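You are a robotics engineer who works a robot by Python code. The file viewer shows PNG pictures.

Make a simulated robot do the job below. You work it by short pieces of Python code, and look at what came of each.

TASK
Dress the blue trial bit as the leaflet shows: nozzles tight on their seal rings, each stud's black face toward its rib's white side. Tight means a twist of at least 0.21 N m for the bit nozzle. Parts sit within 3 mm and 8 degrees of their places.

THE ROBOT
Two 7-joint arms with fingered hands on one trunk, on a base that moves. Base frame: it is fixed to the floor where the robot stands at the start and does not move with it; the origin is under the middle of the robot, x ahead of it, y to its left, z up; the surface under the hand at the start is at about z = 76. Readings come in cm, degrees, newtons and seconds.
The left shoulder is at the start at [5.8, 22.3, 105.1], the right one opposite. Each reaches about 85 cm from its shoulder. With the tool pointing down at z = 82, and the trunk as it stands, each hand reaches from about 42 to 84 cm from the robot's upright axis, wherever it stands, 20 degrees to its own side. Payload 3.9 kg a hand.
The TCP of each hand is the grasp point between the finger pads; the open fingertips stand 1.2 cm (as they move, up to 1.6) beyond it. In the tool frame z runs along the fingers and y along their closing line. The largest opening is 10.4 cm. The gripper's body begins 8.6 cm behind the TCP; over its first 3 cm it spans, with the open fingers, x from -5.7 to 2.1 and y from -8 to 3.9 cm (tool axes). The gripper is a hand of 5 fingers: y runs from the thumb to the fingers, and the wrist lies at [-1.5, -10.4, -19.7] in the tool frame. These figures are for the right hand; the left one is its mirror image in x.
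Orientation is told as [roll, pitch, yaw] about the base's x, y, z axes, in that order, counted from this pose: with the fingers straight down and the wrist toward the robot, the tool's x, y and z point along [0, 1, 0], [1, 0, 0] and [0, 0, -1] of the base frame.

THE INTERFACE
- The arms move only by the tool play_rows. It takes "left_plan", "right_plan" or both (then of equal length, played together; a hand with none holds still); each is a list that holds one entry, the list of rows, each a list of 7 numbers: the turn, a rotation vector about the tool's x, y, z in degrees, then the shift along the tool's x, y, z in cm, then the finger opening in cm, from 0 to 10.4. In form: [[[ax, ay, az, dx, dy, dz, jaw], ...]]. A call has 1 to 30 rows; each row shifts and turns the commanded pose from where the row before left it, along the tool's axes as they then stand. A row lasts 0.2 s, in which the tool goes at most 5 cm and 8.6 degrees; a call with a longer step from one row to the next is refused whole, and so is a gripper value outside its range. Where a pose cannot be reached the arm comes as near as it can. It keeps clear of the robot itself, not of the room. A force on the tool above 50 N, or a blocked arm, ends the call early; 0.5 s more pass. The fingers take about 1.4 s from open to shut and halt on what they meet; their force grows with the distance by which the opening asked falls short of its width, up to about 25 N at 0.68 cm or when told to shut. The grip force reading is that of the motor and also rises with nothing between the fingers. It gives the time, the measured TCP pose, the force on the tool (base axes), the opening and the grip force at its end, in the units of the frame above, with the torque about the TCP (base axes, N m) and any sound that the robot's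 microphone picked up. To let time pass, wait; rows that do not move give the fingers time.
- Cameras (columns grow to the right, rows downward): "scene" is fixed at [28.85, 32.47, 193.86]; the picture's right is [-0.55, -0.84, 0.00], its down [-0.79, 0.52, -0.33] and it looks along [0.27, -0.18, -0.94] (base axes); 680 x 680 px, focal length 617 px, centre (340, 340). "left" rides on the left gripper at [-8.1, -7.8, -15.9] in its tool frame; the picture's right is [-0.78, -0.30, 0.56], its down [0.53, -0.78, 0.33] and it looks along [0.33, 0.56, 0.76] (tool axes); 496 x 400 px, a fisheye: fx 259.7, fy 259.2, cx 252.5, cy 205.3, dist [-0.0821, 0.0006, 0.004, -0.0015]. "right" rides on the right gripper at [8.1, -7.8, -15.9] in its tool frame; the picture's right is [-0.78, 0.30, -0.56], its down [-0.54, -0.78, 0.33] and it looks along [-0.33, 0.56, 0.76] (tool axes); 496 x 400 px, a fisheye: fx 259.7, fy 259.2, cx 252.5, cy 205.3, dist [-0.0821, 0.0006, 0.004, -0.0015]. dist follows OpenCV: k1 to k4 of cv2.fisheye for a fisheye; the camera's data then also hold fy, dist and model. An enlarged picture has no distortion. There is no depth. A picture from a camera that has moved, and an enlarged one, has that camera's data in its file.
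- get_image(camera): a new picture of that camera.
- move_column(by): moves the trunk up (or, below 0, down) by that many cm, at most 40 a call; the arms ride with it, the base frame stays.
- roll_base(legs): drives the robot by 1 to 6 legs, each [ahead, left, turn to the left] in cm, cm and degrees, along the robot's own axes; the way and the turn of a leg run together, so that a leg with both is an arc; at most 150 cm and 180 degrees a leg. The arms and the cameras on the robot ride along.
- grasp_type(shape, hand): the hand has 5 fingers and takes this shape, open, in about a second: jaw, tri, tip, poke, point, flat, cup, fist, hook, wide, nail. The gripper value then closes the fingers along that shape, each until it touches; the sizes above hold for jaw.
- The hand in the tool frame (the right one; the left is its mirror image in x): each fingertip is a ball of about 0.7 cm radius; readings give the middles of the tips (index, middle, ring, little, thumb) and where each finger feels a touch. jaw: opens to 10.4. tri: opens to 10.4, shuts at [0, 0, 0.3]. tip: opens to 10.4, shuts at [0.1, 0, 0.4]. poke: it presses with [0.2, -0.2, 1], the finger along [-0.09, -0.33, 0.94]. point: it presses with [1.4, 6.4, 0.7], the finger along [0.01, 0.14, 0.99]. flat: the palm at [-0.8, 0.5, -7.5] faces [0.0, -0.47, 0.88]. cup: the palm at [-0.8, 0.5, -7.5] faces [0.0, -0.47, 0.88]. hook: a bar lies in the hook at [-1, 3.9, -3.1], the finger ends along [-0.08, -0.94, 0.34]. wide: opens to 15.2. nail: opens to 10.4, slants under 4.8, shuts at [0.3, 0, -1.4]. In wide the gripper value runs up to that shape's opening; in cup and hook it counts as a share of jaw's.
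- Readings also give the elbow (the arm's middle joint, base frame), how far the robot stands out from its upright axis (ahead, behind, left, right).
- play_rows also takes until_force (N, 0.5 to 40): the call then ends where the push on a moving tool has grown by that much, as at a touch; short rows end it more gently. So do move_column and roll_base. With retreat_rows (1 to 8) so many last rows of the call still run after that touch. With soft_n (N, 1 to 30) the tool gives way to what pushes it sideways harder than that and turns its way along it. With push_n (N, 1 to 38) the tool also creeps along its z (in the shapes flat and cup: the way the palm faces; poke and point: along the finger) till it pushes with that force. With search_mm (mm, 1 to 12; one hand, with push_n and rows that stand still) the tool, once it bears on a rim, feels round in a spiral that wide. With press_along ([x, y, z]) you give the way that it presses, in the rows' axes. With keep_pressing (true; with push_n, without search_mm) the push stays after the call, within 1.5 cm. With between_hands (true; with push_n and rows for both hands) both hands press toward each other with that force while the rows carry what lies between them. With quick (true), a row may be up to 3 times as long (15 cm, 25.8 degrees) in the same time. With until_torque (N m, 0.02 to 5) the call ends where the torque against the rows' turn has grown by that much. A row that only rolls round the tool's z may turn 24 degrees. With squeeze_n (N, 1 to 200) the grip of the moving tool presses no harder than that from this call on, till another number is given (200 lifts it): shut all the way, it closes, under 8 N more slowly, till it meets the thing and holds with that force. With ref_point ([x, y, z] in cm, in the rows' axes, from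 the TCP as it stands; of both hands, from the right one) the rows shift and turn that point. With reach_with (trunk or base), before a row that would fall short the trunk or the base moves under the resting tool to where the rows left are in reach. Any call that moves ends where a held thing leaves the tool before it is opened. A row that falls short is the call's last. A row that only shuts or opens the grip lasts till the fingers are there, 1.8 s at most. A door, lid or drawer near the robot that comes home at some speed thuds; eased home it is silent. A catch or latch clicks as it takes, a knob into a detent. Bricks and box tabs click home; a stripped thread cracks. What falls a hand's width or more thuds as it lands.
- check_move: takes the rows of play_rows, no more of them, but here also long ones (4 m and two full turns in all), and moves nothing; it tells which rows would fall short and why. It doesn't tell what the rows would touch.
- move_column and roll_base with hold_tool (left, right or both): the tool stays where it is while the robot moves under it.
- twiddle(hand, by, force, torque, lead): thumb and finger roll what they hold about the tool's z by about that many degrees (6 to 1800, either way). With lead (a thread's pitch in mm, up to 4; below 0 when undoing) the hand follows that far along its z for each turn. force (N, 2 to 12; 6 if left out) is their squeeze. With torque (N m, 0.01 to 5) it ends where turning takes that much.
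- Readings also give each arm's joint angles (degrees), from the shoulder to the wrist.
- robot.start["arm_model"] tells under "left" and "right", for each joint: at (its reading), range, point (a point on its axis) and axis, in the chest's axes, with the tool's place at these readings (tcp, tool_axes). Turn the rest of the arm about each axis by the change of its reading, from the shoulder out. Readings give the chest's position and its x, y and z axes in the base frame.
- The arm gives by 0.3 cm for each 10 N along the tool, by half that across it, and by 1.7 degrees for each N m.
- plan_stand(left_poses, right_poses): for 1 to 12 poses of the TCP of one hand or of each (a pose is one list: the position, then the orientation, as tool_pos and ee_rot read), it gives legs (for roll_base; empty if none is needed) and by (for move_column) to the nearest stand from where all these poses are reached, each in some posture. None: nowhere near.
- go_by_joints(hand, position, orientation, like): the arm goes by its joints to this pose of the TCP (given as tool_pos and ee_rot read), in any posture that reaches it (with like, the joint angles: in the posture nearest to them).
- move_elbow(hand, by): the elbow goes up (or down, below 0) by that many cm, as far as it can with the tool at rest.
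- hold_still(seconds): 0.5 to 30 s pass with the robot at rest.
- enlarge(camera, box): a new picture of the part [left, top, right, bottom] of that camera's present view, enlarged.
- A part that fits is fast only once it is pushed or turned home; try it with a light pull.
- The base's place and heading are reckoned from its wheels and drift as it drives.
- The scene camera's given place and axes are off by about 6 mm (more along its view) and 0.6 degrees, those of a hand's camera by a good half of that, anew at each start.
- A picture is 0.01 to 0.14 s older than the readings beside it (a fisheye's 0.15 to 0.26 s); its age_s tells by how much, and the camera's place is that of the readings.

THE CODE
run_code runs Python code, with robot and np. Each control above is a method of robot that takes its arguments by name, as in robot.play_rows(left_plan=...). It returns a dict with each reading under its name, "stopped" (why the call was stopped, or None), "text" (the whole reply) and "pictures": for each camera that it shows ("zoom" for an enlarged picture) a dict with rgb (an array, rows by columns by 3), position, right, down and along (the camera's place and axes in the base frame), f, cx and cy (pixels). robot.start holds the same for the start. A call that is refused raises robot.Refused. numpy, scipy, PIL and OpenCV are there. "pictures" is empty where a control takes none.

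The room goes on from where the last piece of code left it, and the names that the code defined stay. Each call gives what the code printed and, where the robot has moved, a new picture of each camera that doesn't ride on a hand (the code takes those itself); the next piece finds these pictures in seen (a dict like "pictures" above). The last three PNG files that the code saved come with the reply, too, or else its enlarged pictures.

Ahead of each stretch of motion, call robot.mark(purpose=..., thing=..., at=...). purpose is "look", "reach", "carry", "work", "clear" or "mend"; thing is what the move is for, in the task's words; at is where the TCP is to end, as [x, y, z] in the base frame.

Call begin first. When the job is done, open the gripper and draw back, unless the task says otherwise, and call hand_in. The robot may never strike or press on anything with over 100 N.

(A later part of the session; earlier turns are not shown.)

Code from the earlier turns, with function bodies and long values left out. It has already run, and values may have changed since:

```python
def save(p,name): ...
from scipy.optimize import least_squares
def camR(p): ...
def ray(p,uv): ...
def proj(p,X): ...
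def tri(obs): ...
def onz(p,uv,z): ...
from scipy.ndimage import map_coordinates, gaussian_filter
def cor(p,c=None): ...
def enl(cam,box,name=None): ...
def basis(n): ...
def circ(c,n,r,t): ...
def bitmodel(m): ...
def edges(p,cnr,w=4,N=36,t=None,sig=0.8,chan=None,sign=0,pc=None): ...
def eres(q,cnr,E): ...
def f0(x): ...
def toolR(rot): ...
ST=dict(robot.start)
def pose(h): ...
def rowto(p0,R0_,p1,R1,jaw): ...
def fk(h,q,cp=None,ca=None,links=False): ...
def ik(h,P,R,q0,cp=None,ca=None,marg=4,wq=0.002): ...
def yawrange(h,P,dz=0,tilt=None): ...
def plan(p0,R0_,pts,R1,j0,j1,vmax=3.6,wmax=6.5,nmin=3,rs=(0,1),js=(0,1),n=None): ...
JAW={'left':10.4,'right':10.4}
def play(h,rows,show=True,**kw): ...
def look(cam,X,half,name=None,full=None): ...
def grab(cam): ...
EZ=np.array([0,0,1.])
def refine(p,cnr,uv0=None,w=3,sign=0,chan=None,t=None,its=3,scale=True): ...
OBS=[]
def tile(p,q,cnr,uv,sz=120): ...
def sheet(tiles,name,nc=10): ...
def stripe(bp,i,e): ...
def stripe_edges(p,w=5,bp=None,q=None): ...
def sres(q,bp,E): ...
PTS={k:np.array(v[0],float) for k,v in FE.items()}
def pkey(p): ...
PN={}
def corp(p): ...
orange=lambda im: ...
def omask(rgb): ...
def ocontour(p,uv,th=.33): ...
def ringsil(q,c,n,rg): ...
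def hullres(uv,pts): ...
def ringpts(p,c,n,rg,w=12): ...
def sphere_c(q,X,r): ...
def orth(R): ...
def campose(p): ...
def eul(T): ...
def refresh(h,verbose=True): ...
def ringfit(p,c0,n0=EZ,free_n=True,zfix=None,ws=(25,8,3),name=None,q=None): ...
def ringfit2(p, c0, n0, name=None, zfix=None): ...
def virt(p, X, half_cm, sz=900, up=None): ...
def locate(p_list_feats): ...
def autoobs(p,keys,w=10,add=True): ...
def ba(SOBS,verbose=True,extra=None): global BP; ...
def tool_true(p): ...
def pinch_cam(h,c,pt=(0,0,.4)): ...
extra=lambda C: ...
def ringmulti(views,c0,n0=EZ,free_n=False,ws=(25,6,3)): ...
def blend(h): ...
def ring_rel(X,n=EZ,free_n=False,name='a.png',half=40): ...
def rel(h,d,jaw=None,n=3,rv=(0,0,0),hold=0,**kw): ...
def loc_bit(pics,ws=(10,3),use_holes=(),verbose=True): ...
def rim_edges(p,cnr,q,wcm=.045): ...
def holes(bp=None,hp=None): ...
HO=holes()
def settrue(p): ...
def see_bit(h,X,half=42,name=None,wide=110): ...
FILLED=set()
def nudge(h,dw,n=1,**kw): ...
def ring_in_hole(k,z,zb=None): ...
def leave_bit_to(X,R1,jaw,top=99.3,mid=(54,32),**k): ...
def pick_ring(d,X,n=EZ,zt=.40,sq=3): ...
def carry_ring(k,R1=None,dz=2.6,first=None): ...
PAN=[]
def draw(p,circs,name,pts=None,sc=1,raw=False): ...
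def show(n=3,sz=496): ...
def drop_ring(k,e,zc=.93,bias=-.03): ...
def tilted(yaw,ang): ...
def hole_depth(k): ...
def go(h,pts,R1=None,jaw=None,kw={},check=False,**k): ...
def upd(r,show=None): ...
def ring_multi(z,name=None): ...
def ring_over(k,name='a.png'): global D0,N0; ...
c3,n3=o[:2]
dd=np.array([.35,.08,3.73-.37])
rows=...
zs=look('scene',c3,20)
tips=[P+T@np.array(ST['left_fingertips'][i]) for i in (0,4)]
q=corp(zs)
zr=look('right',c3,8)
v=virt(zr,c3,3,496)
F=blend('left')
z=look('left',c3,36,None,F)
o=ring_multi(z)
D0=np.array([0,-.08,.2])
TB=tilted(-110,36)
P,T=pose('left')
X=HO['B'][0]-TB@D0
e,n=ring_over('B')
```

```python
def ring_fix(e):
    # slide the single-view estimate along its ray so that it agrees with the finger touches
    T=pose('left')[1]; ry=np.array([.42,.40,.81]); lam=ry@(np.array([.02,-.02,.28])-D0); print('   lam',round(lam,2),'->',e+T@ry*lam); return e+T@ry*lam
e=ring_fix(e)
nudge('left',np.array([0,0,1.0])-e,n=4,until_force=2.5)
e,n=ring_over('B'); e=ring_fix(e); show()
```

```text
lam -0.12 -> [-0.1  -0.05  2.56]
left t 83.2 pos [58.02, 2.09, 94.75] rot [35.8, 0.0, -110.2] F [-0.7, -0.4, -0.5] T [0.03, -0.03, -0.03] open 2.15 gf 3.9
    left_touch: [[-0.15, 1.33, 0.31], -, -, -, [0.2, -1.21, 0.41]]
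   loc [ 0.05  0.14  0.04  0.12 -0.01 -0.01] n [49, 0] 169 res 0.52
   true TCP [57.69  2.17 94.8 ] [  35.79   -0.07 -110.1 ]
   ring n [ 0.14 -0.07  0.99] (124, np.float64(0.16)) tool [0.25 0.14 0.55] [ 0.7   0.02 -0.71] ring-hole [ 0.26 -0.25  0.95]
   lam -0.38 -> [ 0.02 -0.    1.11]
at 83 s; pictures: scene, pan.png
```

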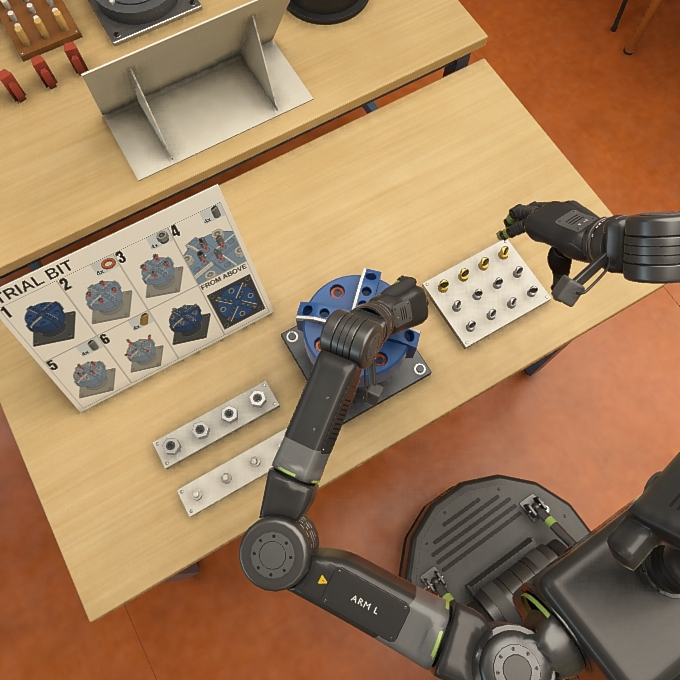

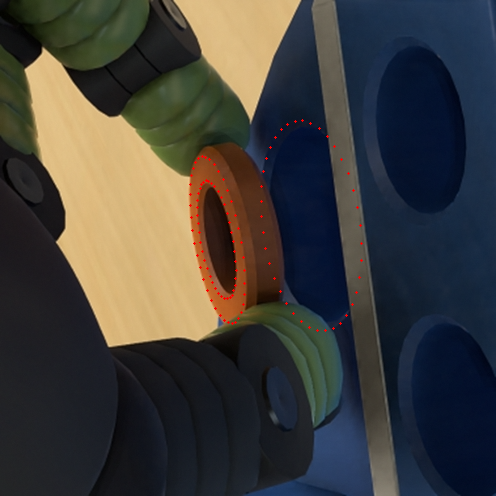

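```python
robot.mark(purpose='clear',thing='seal ring',at=list(pose('left')[0]))
dd=pose('left')[1].T@np.array([0,0,-.13])
play('left',[[0,0,0,*map(float,dd),0]]+[[0,0,0,0,0,0,j] for j in (2.0,2.3,2.6,2.9)])
z=look('left',HO['B'][0],42); PAN.append(z['rgb'])
# nozzles: hexagon headings from the scene camera
def hexfit(p,c,r=1.72,q=None):
    q=q or corp(p); im=gaussian_filter(p['rgb'].astype(float).mean(2),.8); best=[]
    s=np.linspace(-.35,.35,9)
    for ap in np.arange(1.35,1.62,.01):
        for a in np.arange(0,60,.5):
            an=np.radians(a+60*np.arange(6)); e=np.stack([np.cos(an),np.sin(an),0*an],1); t=np.cross(EZ,e)
            f=lambda rr:(lambda uv:map_coordinates(im,[uv[...,1]-.5,uv[...,0]-.5],order=1))(proj(q,c+rr*e[:,None]+(s*2)[None,:,None]*t[:,None]))
            best.append((np.sqrt(abs(f(ap-.025)-f(ap+.025))).mean(),ap,a))
    return max(best)
NZ={}
for k in ('n1','n2','n3','n4'):
    zs=look('scene',PTS[k],14); o=hexfit(zs,PTS[k]); NZ[k]=o[2]; print(k,PTS[k],np.round(o,2))
an=np.radians(o[2]+30+60*np.arange(6)); draw(corp(zs),[],'a.png',pts=PTS[k]+o[1]/.866*np.stack([np.cos(an),np.sin(an),0*an],1),raw=True); show()
```

```text
left t 84.9 pos [57.82, 2.18, 94.67] rot [35.8, 0.1, -110.2] F [0.2, 0.0, 1.3] T [0.01, -0.02, 0.0] open 3.0 gf 0.1
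    left_mean force: [-0.15, 0.1, 1.52] | left_touch: [-, -, -, -, [-0.29, -2.46, 1.16]]
n1 [61.91 48.1  79.6 ] [ 6.03  1.36 26.5 ]
n2 [61.52 42.12 79.6 ] [ 6.91  1.35 43.  ]
n3 [61.13 36.13 79.6 ] [8.32 1.35 0.5 ]
n4 [60.74 30.15 79.61] [ 8.8   1.35 17.5 ]
at 85 s; pictures: scene, pan.png
```

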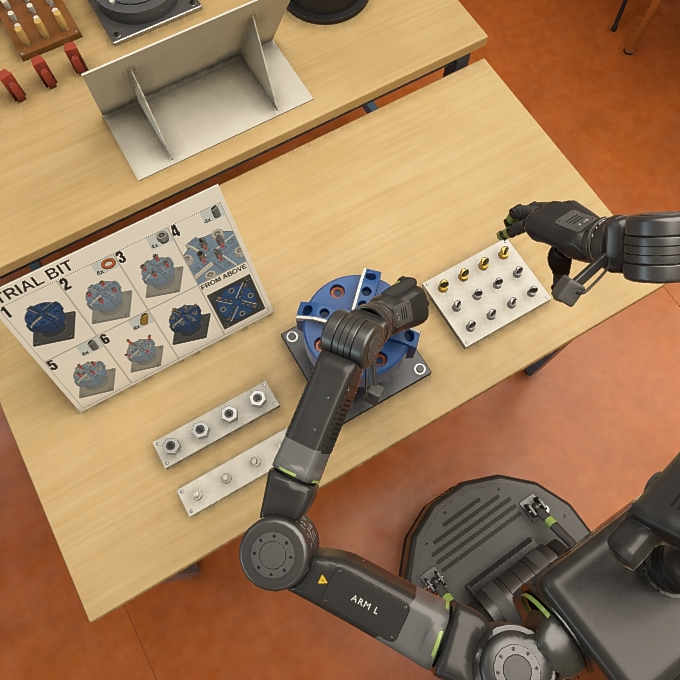

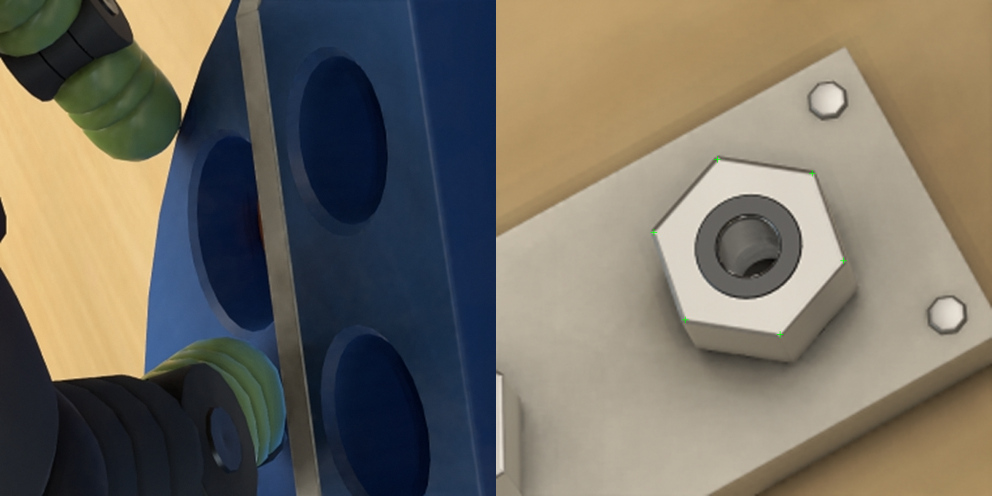

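```python
FILLED.add('B')
z,zb=see_bit('left',HO['B'][0])
def noz_rel(X,name='a.png',q=None,z=None):
    if z is None:
        F=blend('left'); z=look('left',X,42,None,F)
    q=q or cor(z); c=np.array(X,float); im=gaussian_filter(z['rgb'].astype(float).mean(2),1.2); t=np.linspace(0,2*np.pi,48,endpoint=False)
    ei,eo=proj(q,circ(c,EZ,.78,t)),proj(q,circ(c,EZ,.95,t)); w=45
    sh=np.stack(np.meshgrid(np.arange(-w,w+1,1.5),np.arange(-w,w+1,1.5)),-1).reshape(-1,1,2)
    sm=lambda e:map_coordinates(im,[(e+sh)[...,1]-.5,(e+sh)[...,0]-.5],order=1,mode='nearest')
    uv=proj(q,c)+sh[np.argmax(np.clip(sm(eo)-sm(ei),-25,25).mean(1)),0]
    o,d=ray(q,uv); c=o+d*np.linalg.norm(c-o); nn=np.zeros(2)
    for w in (4,2,1.5):
        E=edges(z,(c,EZ+np.r_[nn,0],RNB),w,N=90,sign=1,pc=q)
        s=least_squares(lambda x:np.r_[eres(q,(x[:3],EZ+np.r_[x[3:],0],RNB),E),x[3:]*10],np.r_[c,nn],loss='cauchy',f_scale=.3); c=s.x[:3]; nn=s.x[3:]
    n=EZ+np.r_[nn,0]; n/=np.linalg.norm(n); P,T=campose(z) if q['position'] is not None and pkey(z) not in PN else tool_true(z)
    print('   nozzle top',c,n,len(E),np.median(abs(s.fun)).round(2),'in tool',T.T@(c-P)); draw(q,[(c,n,RNB)],name,raw=True)
    return T.T@(c-P),c,n,z
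RNB=.86
rr=[refine(p,(PTS[k],EZ,.86),uv,w=2,sign=1)[1] for p,k,uv in OBS if k in('n3','n4') and p['cam']=='left']; print(np.array(rr).round(3).tolist()); RNB=float(np.median(rr))
robot.mark(purpose='reach',thing='bit nozzle',at=list(PTS['n3']+[0,0,-.25]))
P=pose('left')[0]; X=PTS['n3']+[0,0,2.2]
go('left',[P+[-.5,0,2.5],P+[-1,1,7],[57,16,102],[59,31,100],X+[0,-.3,9],X+[0,0,3],X],toolR([0,0,NZ['n3']]),jaw=4.0,check=True,rs=(.06,.92),js=(.1,1))
d,c,n,z=noz_rel(PTS['n3']); a=enl('scene',[292,262,424,394]); PAN.append(a['rgb']); show(2,620)
```

```text
loc [ 0.02  0.03  0.02  0.11 -0.01 -0.03] n [46, 0] 157 res 0.52
   true TCP [57.67  2.16 94.59] [  35.74    0.03 -110.07]
[0.862, 0.864, 0.865, 0.868, 0.863, 0.864]
left t 91.8 pos [61.29, 36.22, 81.78] rot [0.0, -0.3, 0.7] F [0.3, 0.6, 0.6] T [0.0, 0.02, 0.02] open 3.84 gf 0.1
   rows 30 err [ 0.16  0.09 -0.02] [ 0.  -0.3  0.2] q [93.3, 61.1, -87.8, 89.7, 65.8, -55.1, 36.5]
   nozzle top [60.94 36.07 79.71] [-0.  0.  1.] 90 0.07 in tool [-0.01 -0.29  2.09]
at 92 s; pictures: scene, pan.png
```

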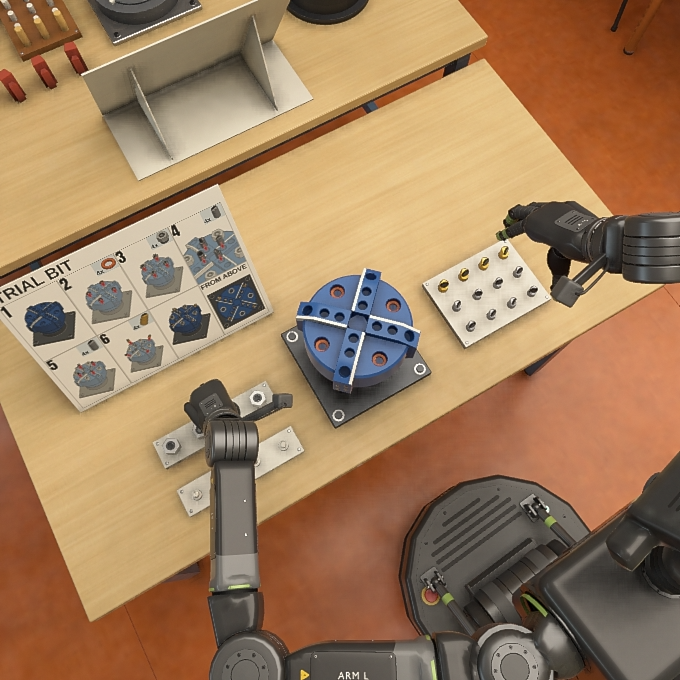

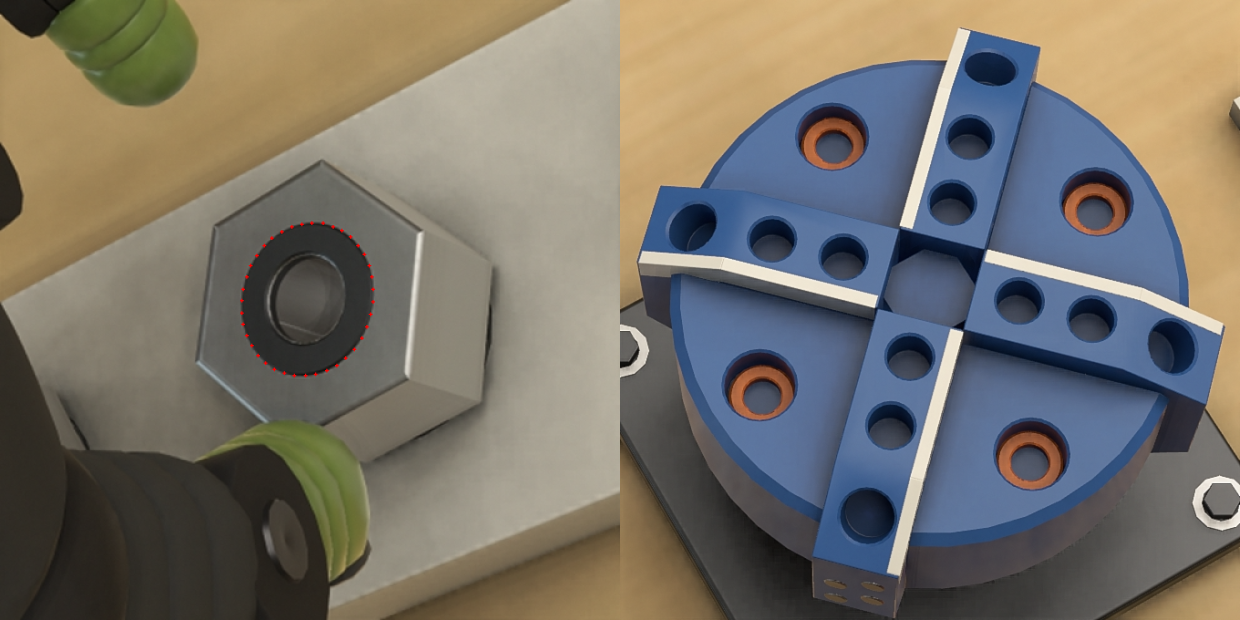

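```python
q=cor(z); top=onz(q,np.array([410,377])*.8,c[2]); o,dr=ray(q,np.array([483,402])*.8); tt=(top-o)[:2]@dr[:2]/(dr[:2]@dr[:2]); print('hex height',c[2]-(o+tt*dr)[2],'corner r',np.linalg.norm(top-c))
ZT=-.35
rel('left',d-np.array([0,-.04,ZT]),jaw=3.5,n=4)
d,c,n,z=noz_rel(PTS['n3'])
if abs(d[:2]).max()<.22:
    play('left',[[0,0,0,0,0,0,0]],squeeze_n=8); print(np.array(ST['left_fingertips'])[[0,4]])
    d,c,n,z=noz_rel(PTS['n3'])
show()
```

```text
hex height 1.8366096289792608 corner r 1.6051337526099732
left t 93.0 pos [61.02, 36.07, 79.38] rot [0.0, -0.3, 0.7] F [-0.3, 0.4, -0.4] T [-0.02, -0.02, -0.01] open 3.65 gf 0.0
   nozzle top [61.05 36.12 79.66] [-0.  0.  1.] 89 0.07 in tool [ 0.01 -0.01 -0.26]
left t 94.1 pos [61.01, 36.03, 79.4] rot [0.0, -0.3, 0.6] F [-0.2, 0.0, 0.1] T [0.05, 0.01, -0.02] open 2.52 gf 7.8
    left_mean force: [0.06, -0.07, 0.19] | left_touch: [[-0.03, 1.51, 0.43], -, -, -, [0.01, -1.29, 0.3]]
[[ 0.03  1.96  0.49]
 [-0.02 -1.88  0.25]]
   nozzle top [60.99 36.1  79.69] [-0.  0.  1.] 88 0.1 in tool [ 0.03 -0.06 -0.26]
at 94 s; pictures: scene, pan.png
```

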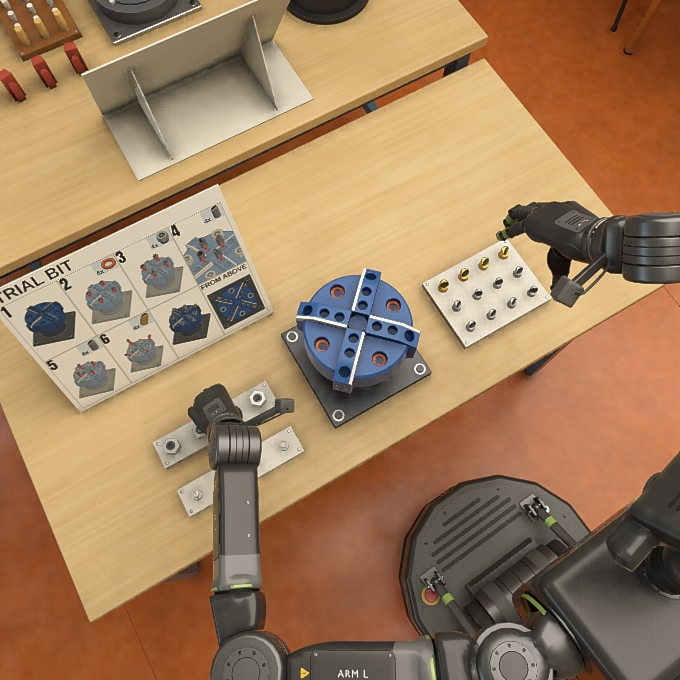

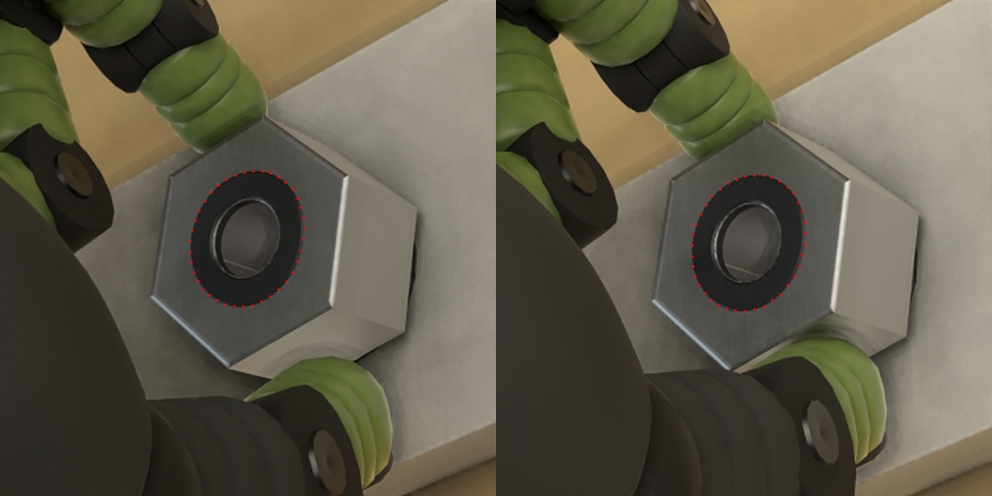

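```python
def carry_noz(k,yaw=-4,dz=3.9):
    P=pose('left')[0]; X=HO[k][0]
    robot.mark(purpose='carry',thing='bit nozzle',at=list(X+[0,0,2.2]))
    go('left',[P+[0,0,3.5],P+[0,0,10],[59,min(P[1],36),100],[(58+X[0])/2,(23+X[1])/2+3,103],X+[0,0,9],X+[0,0,6],X+[0,0,dz]],toolR([0,0,yaw]),check=True,rs=(.45,.95))
def noz_over(k,dtool=(0,-.05,-.28)):
    F=grab('left'); P,T=campose(F); X=P+T@np.array(dtool)
    z,zb=see_bit('left',(X+HO[k][0])/2,48)
    d,c,n,z=noz_rel(X,q=corp(z),z=z); PAN.pop(); e=c-HO[k][0]; b=c-n*2.9-HO[k][0]; print('   top-hole',e,'bottom-hole',b)
    draw(corp(z),[HO[k],(c,n,RNB),(c-n*2.9,n,1.2)],'a.png',raw=True); return e,b,n,z
carry_noz('B'); e,b,n,z=noz_over('B')
PAN.append(virt(look('right',HO['B'][0]+[0,0,2],26),HO['B'][0]+[0,0,2],4,496)['rgb']); show(2,620)
```

```text
left t 99.4 pos [57.95, 2.07, 97.42] rot [-0.1, 0.3, -4.2] F [0.2, 0.3, -0.7] T [0.04, -0.01, -0.06] open 2.52 gf 8.3
    left_touch: [[-0.01, 1.47, 0.31], -, -, -, [0.0, -1.26, 0.31]]
   rows 22 err [ 0.08 -0.04 -0.03] [-0.08  0.31 -0.2 ] q [113.5, 20.9, -85.4, 91.4, 69.1, -84.4, 66.8]
   loc [-0.02 -0.01  0.01 -0.08 -0.09 -0.03] n [33, 6] 68 res 0.53
   true TCP [57.9   2.04 97.37] [-0.03  0.29 -4.17]
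   nozzle top [58.07  2.19 97.51] [ 0.04 -0.01  1.  ] 70 0.13 in tool [ 0.16  0.16 -0.14]
   top-hole [0.2  0.08 3.96] bottom-hole [0.07 0.12 1.07]
at 99 s; pictures: scene, pan.png
```

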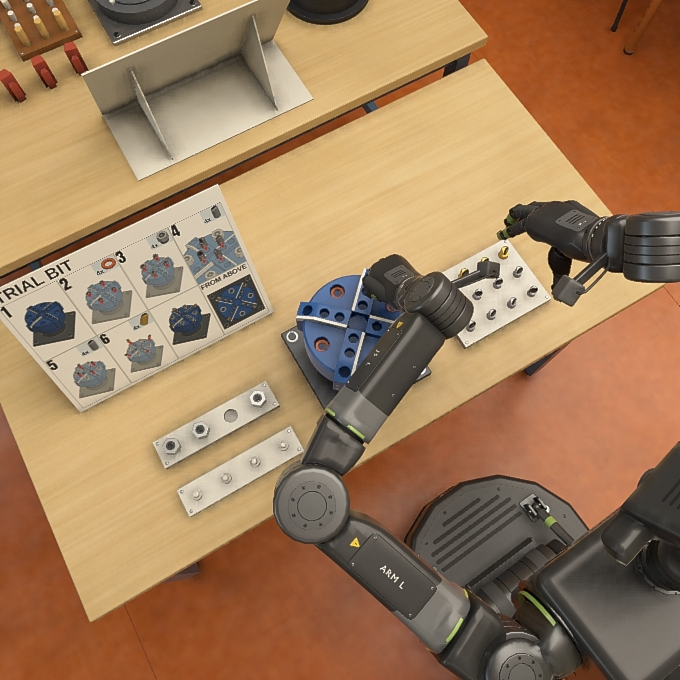

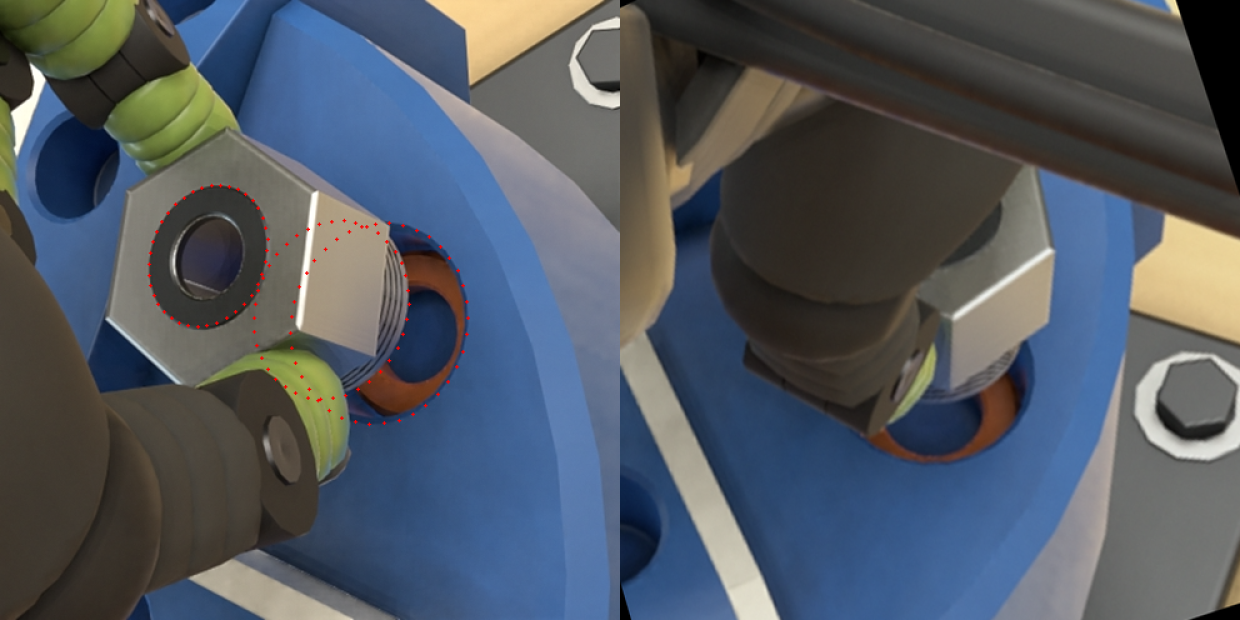

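```python
T=pose('left')[1]; v=T.T@np.array([-.04,-.09,-.75])
rows=[[0,0,0,*map(float,v*a),0] for a in (.35,.4,.25)]+[[0,0,0,0,0,.2,0]]*8
play('left',rows,until_force=3)
e,b,n,z=noz_over('B'); show(1,620)
```

```text
STOPPED: stopped in row 10 (left hand): the force on the tool changed by as much as was asked; the commanded pose now lies on the row's line, as far along as the tool got
left t 102.0 pos [58.05, 1.92, 95.69] rot [-0.1, 0.3, -4.2] F [0.2, 0.9, -0.3] T [0.0, -0.03, 0.03] open 2.5 gf 8.4
    left_touch: [[0.02, 1.55, 0.25], -, -, -, [-0.06, -1.29, 0.31]]
   loc [-0.01 -0.04  0.03  0.12  0.02 -0.06] n [28, 0] 50 res 0.37
   true TCP [57.79  1.93 95.84] [-0.07  0.32 -4.18]
   nozzle top [57.92  2.09 96.01] [0.03 0.01 1.  ] 72 0.11 in tool [ 0.16  0.11 -0.17]
   top-hole [ 0.04 -0.02  2.46] bottom-hole [-0.06 -0.04 -0.44]
at 102 s; pictures: scene, pan.png
```

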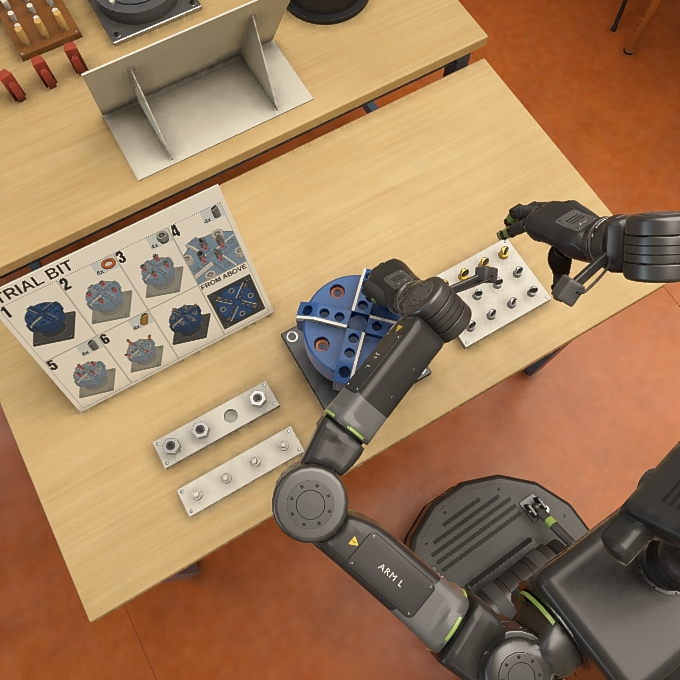

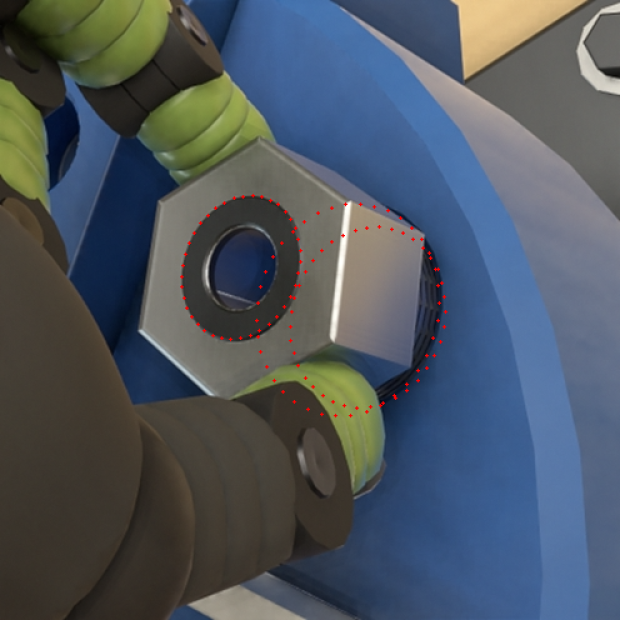

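```python
robot.mark(purpose='work',thing='bit nozzle',at=list(HO['B'][0]+[0,0,1.8]))
r=upd(robot.twiddle(hand='left',by=540,force=8,torque=.27,lead=2),'left')
JAW['left']=r['left_opening']
e,b,n,z=noz_over('B',(.1,0,-.2)); show(1,620)
```

```text
left t 134.1 pos [57.99, 2.08, 95.56] rot [-0.1, 0.3, -4.2] F [-0.3, 0.8, 0.7] T [0.01, -0.02, -0.01] open 3.26 gf 0.1
    fingers rolled: 541.0 | strokes: 16
   loc [-0.03 -0.02  0.    0.02 -0.05 -0.22] n [28, 0] 41 res 0.29
   true TCP [57.83  2.05 95.51] [-0.04  0.25 -4.15]
   nozzle top [57.95  2.14 95.62] [0.03 0.   1.  ] 72 0.1 in tool [ 0.1   0.12 -0.11]
   top-hole [0.08 0.03 2.07] bottom-hole [-0.01  0.03 -0.83]
at 134 s; pictures: scene, pan.png
```

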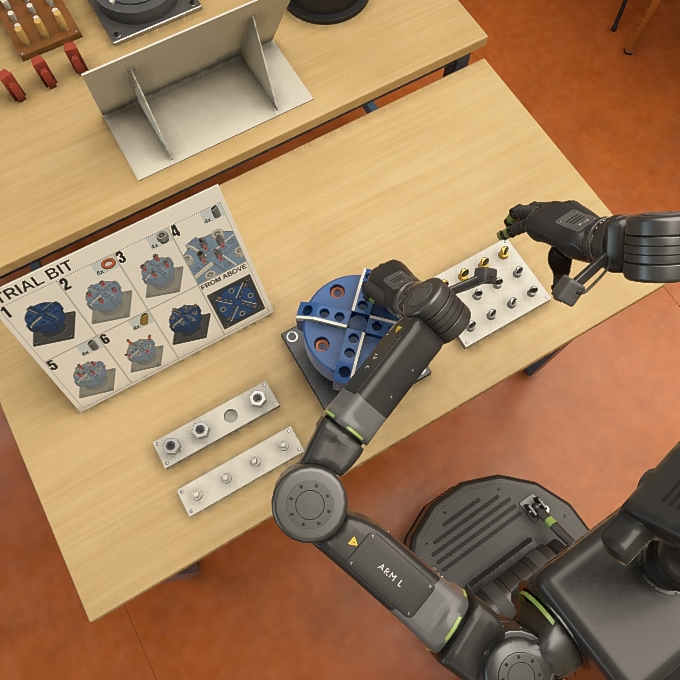

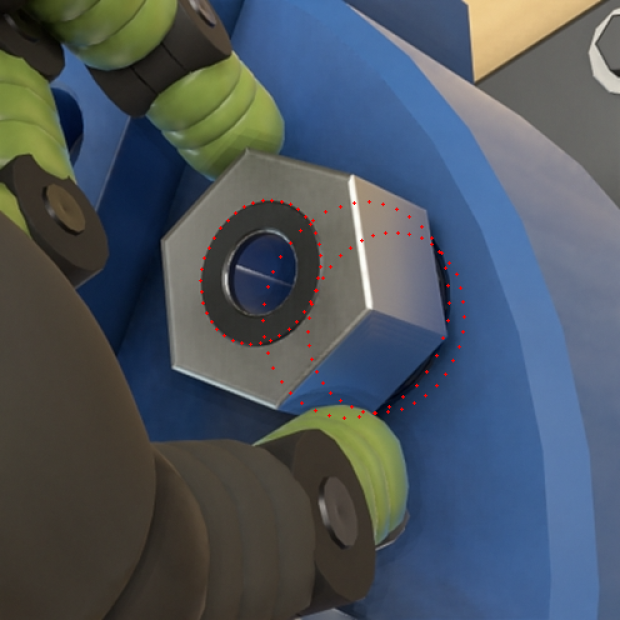

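```python
r=upd(robot.twiddle(hand='left',by=540,force=8,torque=.27,lead=2),'left')
JAW['left']=r['left_opening']
e,b,n,z=noz_over('B',(.1,0,-.2)); show(1,620)
```

```text
left t 168.3 pos [57.94, 2.13, 95.02] rot [-0.1, 0.3, -4.2] F [-0.5, -0.2, 0.7] T [0.01, -0.03, -0.02] open 3.23 gf 0.1
    left_mean force: [0.06, 0.16, 0.76] | fingers rolled: 540.0 | strokes: 16
   loc [ 0.02 -0.   -0.02  0.01  0.01 -0.05] n [27, 0] 32 res 0.25
   true TCP [57.81  2.04 95.15] [ 0.03  0.25 -4.16]
   nozzle top [57.93  2.14 95.36] [0.03 0.01 1.  ] 70 0.13 in tool [ 0.11  0.11 -0.21]
   top-hole [0.06 0.03 1.81] bottom-hole [-0.03  0.01 -1.09]
at 168 s; pictures: scene, pan.png
```

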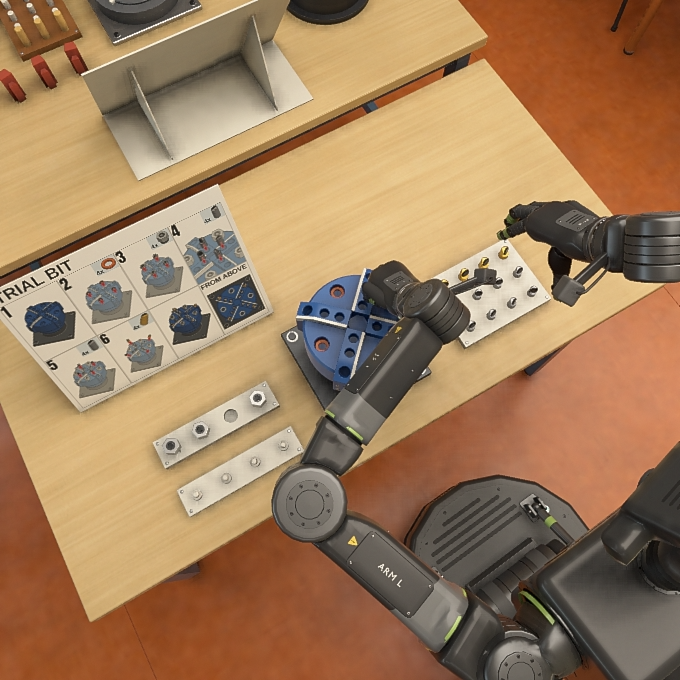

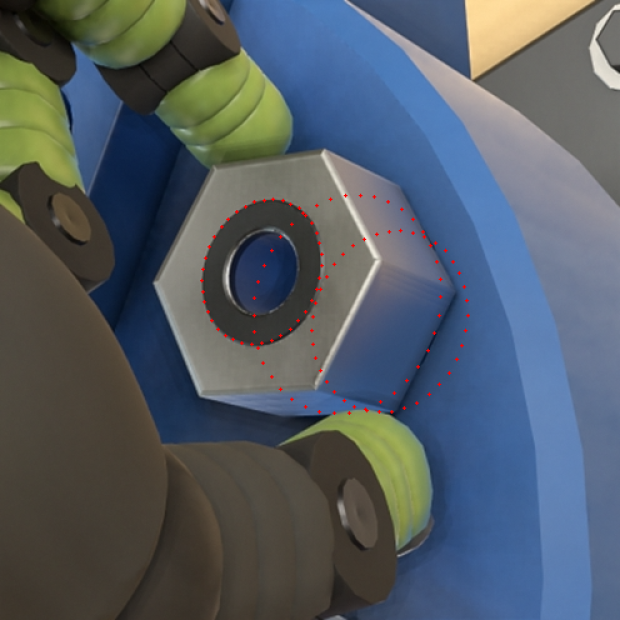

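```python
r=upd(robot.twiddle(hand='left',by=270,force=8,torque=.27,lead=2),'left')
JAW['left']=r['left_opening']
e,b,n,z=noz_over('B',(.1,0,-.2)); show(1,620)
```

```text
STOPPED: the twist at the wrist rose to the torque asked for
left t 194.1 pos [58.04, 2.08, 94.77] rot [0.1, -0.4, -10.2] F [0.4, 0.7, 0.6] T [0.01, 0.01, -0.03] open 3.64 gf 0.0
    left_mean force: [0.2, 0.25, 0.36] | fingers rolled: 129.0 | strokes: 4 | stopped: the twist at the wrist rose to the torque asked for
   loc [ 0.04  0.04  0.01 -0.03 -0.03 -0.07] n [33, 0] 31 res 0.27
   true TCP [57.99  2.12 94.79] [  0.1   -0.43 -10.19]
   nozzle top [57.99  2.18 95.28] [ 0.03 -0.    1.  ] 78 0.14 in tool [ 0.06  0.   -0.49]
   top-hole [0.12 0.07 1.73] bottom-hole [ 0.03  0.09 -1.16]
at 194 s; pictures: scene, pan.png
```

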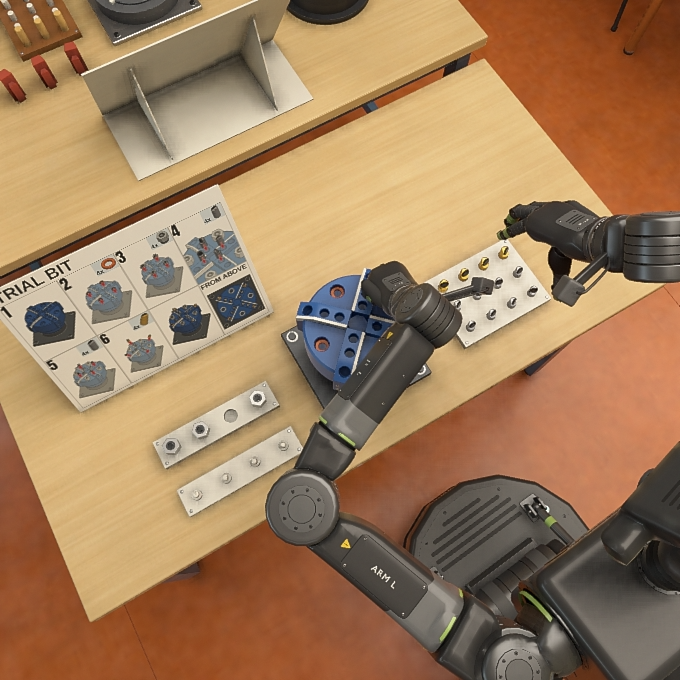

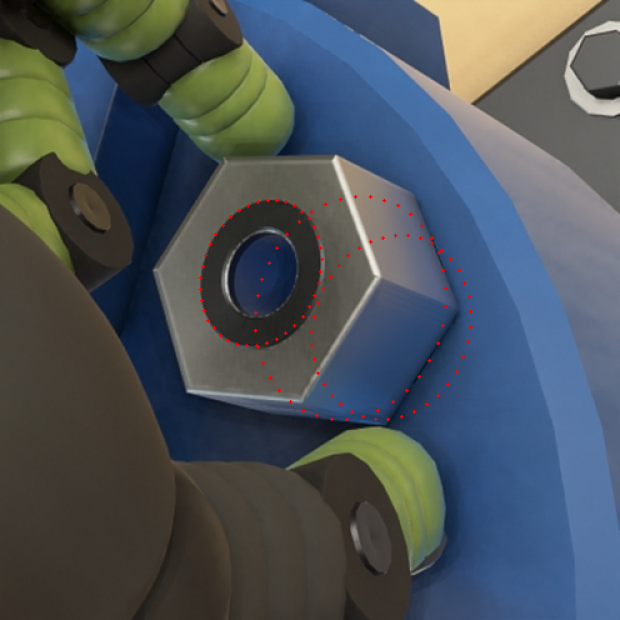

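```python
def hexang(z,c,q=None):
    q=q or corp(z); im=gaussian_filter(z['rgb'].astype(float),(1,1,0)); s=np.linspace(-.6,.6,15); out=[]
    for a in np.arange(0,60,.25):
        an=np.radians(a+60*np.arange(6)); e=np.stack([np.cos(an),np.sin(an),0*an],1); t=np.cross(EZ,e)
        def f(rr):
            uv=proj(q,c+rr*e[:,None]+s[None,:,None]*t[:,None]); return np.stack([map_coordinates(im[...,k],[uv[...,1]-.5,uv[...,0]-.5],order=1) for k in range(3)],-1)
        out.append(max(np.sqrt(np.linalg.norm(f(ap-.025)-f(ap+.025),axis=-1)).mean() for ap in (1.35,1.38,1.41)))
    return np.arange(0,60,.25)[np.argmax(out)]
a0=hexang(z,HO['B'][0]+e); yw=eul(pose('left')[1])[2]; dy=(a0-yw)%60; dy=dy if dy<40 else dy-60; print('flats',a0,'yaw',yw,'turn',dy)
robot.mark(purpose='work',thing='bit nozzle',at=list(HO['B'][0]+[0,0,1.5]))
go('left',[HO['B'][0]+[0,0,1.55]],toolR([0,0,yw+dy]),jaw=3.8,check=True,wmax=8)
play('left',[[0,0,0,0,0,0,0]],squeeze_n=22)
r=play('left',[[0,0,1,0,0,0,0]]*12,until_torque=.24)
r=upd(robot.hold_still(seconds=.5),'left')
e,b,n,z=noz_over('B',(.05,0,-.25)); print('flats',hexang(z,HO['B'][0]+e)); show(1)
```

```text
flats 19.25 yaw -10.192037787532406 turn 29.442037787532406
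left t 195.8 pos [57.88, 1.98, 95.04] rot [-0.2, -0.1, 19.3] F [1.3, 0.6, -0.3] T [0.0, 0.01, 0.0] open 3.64 gf 0.0
   rows 6 err [ 0.01 -0.13 -0.06] [-0.16 -0.16  0.05] q [109.5, 14.2, -84.2, 88.3, 61.4, -99.2, 88.7]
left t 196.9 pos [58.06, 1.88, 94.92] rot [-0.2, -0.1, 19.2] F [2.4, -0.8, 1.1] T [0.0, -0.02, -0.02] open 2.06 gf 22.4
    left_mean force: [0.47, 0.08, 0.0] | left_touch: [[0.07, 1.42, 0.4], -, -, -, [-0.03, -1.42, 0.32]]
STOPPED: stopped in row 11 (left hand): the torque grew by the amount asked; the commanded pose is now the measured one
left t 201.0 pos [58.06, 1.93, 94.92] rot [0.0, 0.1, 10.9] F [-0.2, 1.2, -0.3] T [0.07, 0.01, 0.21] open 1.88 gf 22.3
    left_touch: [[-0.02, 1.45, 0.37], -, -, -, [-0.16, -1.37, 0.26]]
left t 201.5 pos [58.07, 1.93, 94.91] rot [0.0, 0.1, 10.9] F [0.1, 0.3, -0.5] T [0.01, -0.05, 0.22] open 1.88 gf 22.3
    left_mean force: [-0.55, 0.42, 0.14] | left_touch: [[-0.09, 1.39, 0.36], -, -, -, [-0.07, -1.47, 0.24]]
   loc [ 0.01  0.02  0.05 -0.04  0.03 -0.12] n [30, 0] 19 res 0.39
   true TCP [57.96  2.13 95.05] [-0.09 -0.04 10.83]
   nozzle top [57.87  2.1  95.48] [0.02 0.04 1.  ] 72 0.16 in tool [-0.01 -0.09 -0.43]
   top-hole [ 0.   -0.01  1.93] bottom-hole [-0.05 -0.11 -0.96]
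flats 18.75
at 202 s; pictures: scene, pan.png
```

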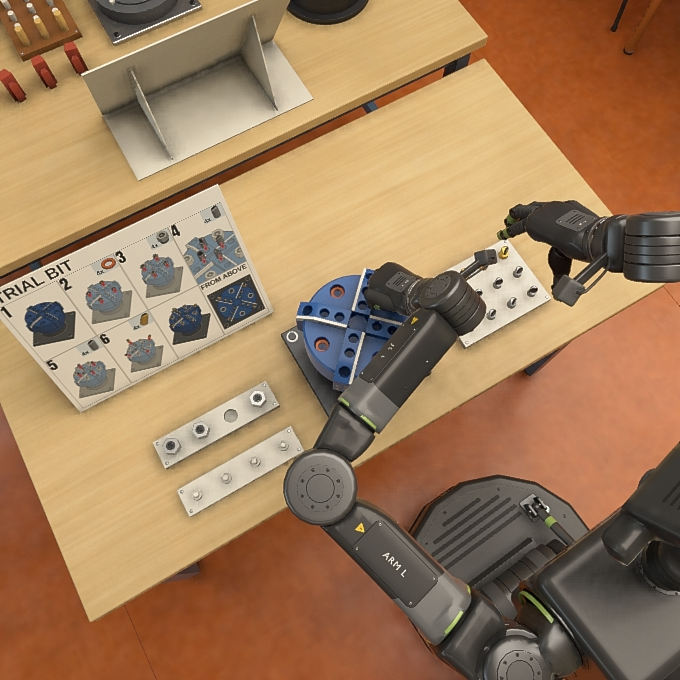

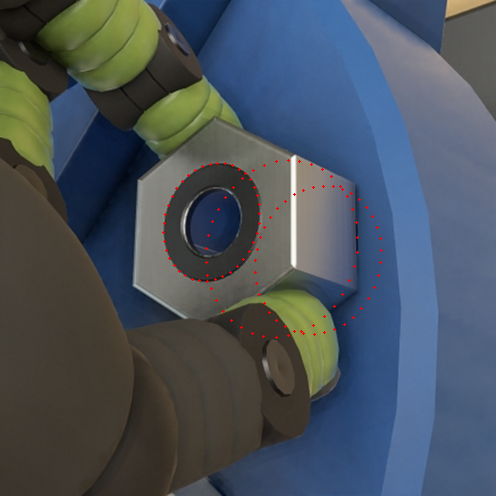

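```python
r=play('left',[[0,0,1,0,0,0,0]]*3+[[0,0,0,0,0,0,0]]*2)
e,b,n,z=noz_over('B',(.0,0,-.35)); print('flats',hexang(z,HO['B'][0]+e)); PAN.clear()
def to_nozzle(k,yaw,first=None):
    P=pose('left')[0]; X=PTS[k]+[0,0,2.2]
    robot.mark(purpose='reach',thing='bit nozzle',at=list(PTS[k]+[0,0,-.25]))
    go('left',[P+[0,0,2.5],P+[0,0,6.5],[(P[0]+58)/2,(P[1]+26)/2+2,101.5],[59,max(30,X[1]-4),99],X+[0,0,9],X+[0,0,3],X],toolR([0,0,yaw]),jaw=4.0,check=True,rs=(.08,.6))
    return noz_rel(PTS[k])
def grip_nozzle(k,d):
    rel('left',d-np.array([0,-.02,-.33]),jaw=3.5,n=4)
    d,c,n,z=noz_rel(PTS[k])
    if abs(d[:2]).max()<.22:
        play('left',[[0,0,0,0,0,0,0]],squeeze_n=8); return ST['left_opening']>2.2
robot.mark(purpose='clear',thing='bit nozzle',at=list(pose('left')[0]))
play('left',[[0,0,0,0,0,0,3.8]])
d,c,n,z=to_nozzle('n4',NZ['n4']-60)
ok=grip_nozzle('n4',d); print(ok); show(2)
```

```text
left t 203.0 pos [58.08, 1.91, 94.92] rot [0.1, 0.0, 7.8] F [0.0, 1.2, 0.5] T [0.01, -0.06, 0.32] open 1.86 gf 22.0
    left_mean force: [0.15, 0.92, 0.6] | left_touch: [[0.03, 1.33, 0.39], -, -, -, [-0.08, -1.5, 0.36]]
   loc [-0.01  0.03  0.19 -0.02 -0.05 -0.12] n [30, 0] 30 res 0.37
   true TCP [57.97  2.15 95.05] [ 0.07 -0.1   7.91]
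   nozzle top [57.9   2.16 95.43] [0.01 0.04 1.  ] 73 0.16 in tool [ 0.02 -0.07 -0.38]
   top-hole [0.02 0.05 1.88] bottom-hole [ 0.01 -0.06 -1.02]
flats 16.5
left t 204.5 pos [57.84, 2.02, 94.99] rot [0.0, 0.1, 7.2] F [0.4, 0.5, -0.2] T [-0.01, 0.0, -0.04] open 3.92 gf 0.0
    left_mean force: [0.45, 0.46, 0.14]
left t 210.1 pos [60.72, 30.16, 81.77] rot [0.0, 0.1, -42.4] F [-0.5, -0.5, -0.2] T [0.02, 0.02, 0.01] open 4.06 gf 0.1
   rows 22 err [-0.02  0.01 -0.04] [0.07 0.07 0.1 ] q [83.0, 55.4, -69.5, 80.6, 92.7, -60.1, -22.4]
   nozzle top [60.73 30.15 79.62] [0. 0. 1.] 81 0.06 in tool [-0.02  0.05  2.11]
left t 211.3 pos [60.86, 30.11, 79.2] rot [-0.1, 0.2, -42.4] F [1.7, -0.5, 0.0] T [0.01, -0.01, -0.02] open 3.27 gf 0.0
   nozzle top [60.84 30.19 79.49] [0. 0. 1.] 82 0.09 in tool [ 0.   -0.08 -0.27]
left t 212.6 pos [60.86, 30.09, 79.23] rot [0.0, 0.1, -42.4] F [0.5, -0.5, -0.2] T [0.01, -0.02, -0.02] open 2.19 gf 8.1
    left_mean force: [0.12, -0.04, 0.14] | left_touch: [[0.0, 1.3, 0.45], -, -, -, [0.01, -1.52, 0.25]]
False
at 213 s; pictures: scene, pan.png
```

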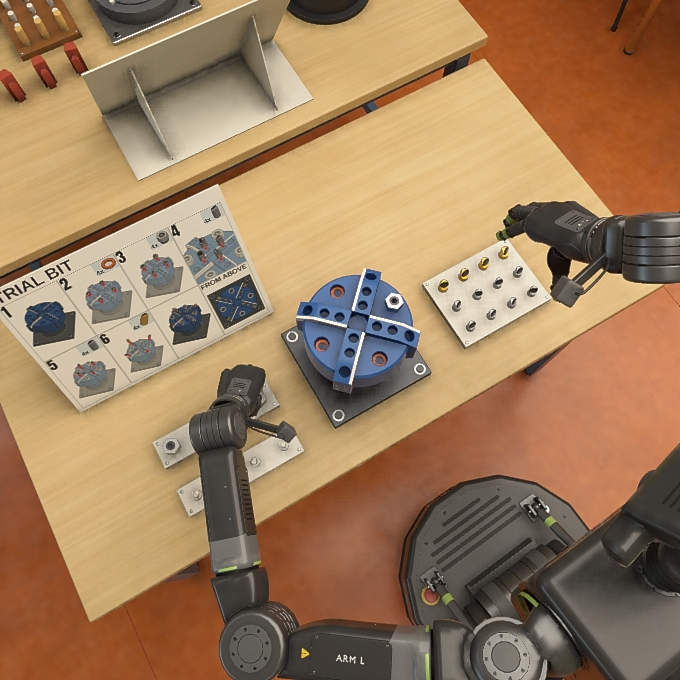

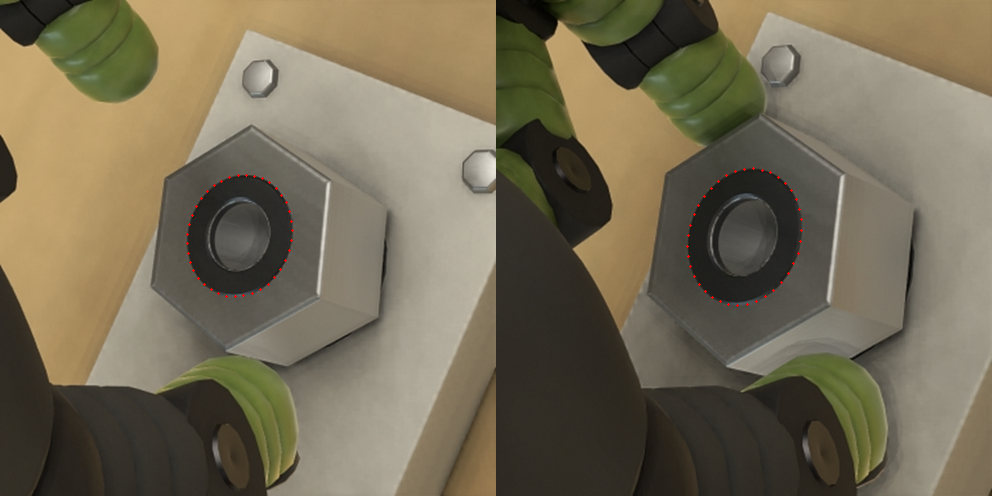

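```python
def set_noz(k,b):
    T=pose('left')[1]; v=T.T@np.array([-b[0],-b[1],-(b[2]-.25)])
    rows=[[0,0,0,*map(float,v*a),0] for a in (.35,.4,.25)]+[[0,0,0,0,0,.2,0]]*7
    play('left',rows,until_force=3)
    return noz_over(k)
def fixdepth(e,b,d,zt=-.27):
    lam=(zt-d[2])/.81; return b+pose('left')[1]@np.array([.42,.41,.81])*lam
carry_noz('A'); e,b,n,z=noz_over('A')
P,T=pose('left'); b=fixdepth(e,b,T.T@(HO['A'][0]+e-P)); print(b)
e,b,n,z=set_noz('A',b); show(2)
```

```text
left t 217.3 pos [65.67, 8.84, 97.72] rot [0.0, 0.0, -4.0] F [-0.9, 0.5, -1.1] T [0.0, 0.0, 0.02] open 2.27 gf 7.7
    left_touch: [[0.06, 1.28, 0.38], -, -, -, [-0.05, -1.58, 0.28]]
   rows 18 err [0.14 0.02 0.27] [-0.  0. -0.] q [107.8, 23.7, -78.9, 76.8, 66.0, -80.9, 48.7]
   loc [ 0.03  0.05 -0.02 -0.06 -0.16  0.01] n [73, 7] 103 res 0.49
   true TCP [65.51  8.96 97.73] [-0.01  0.01 -3.99]
   nozzle top [65.42  8.98 97.93] [ 0.   -0.01  1.  ] 78 0.09 in tool [ 0.02 -0.09 -0.19]
   top-hole [-0.11  0.17  4.38] bottom-hole [-0.11  0.21  1.48]
[-0.16  0.17  1.56]
STOPPED: stopped in row 9 (left hand): the force on the tool changed by as much as was asked; the commanded pose now lies on the row's line, as far along as the tool got
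left t 219.5 pos [65.78, 8.7, 95.79] rot [0.0, 0.0, -4.0] F [-0.1, 0.3, 0.6] T [0.01, 0.0, 0.02] open 2.25 gf 7.8
    left_touch: [[-0.01, 1.37, 0.39], -, -, -, [-0.03, -1.5, 0.28]]
   loc [ 0.06  0.01  0.06  0.03 -0.08 -0.02] n [71, 9] 112 res 0.42
   true TCP [65.65  8.75 95.82] [-0.06 -0.   -3.97]
   nozzle top [65.6   8.86 95.96] [0.03 0.01 1.  ] 71 0.14 in tool [ 0.1  -0.06 -0.14]
   top-hole [0.07 0.04 2.41] bottom-hole [-0.02  0.01 -0.49]
at 220 s; pictures: scene, pan.png
```

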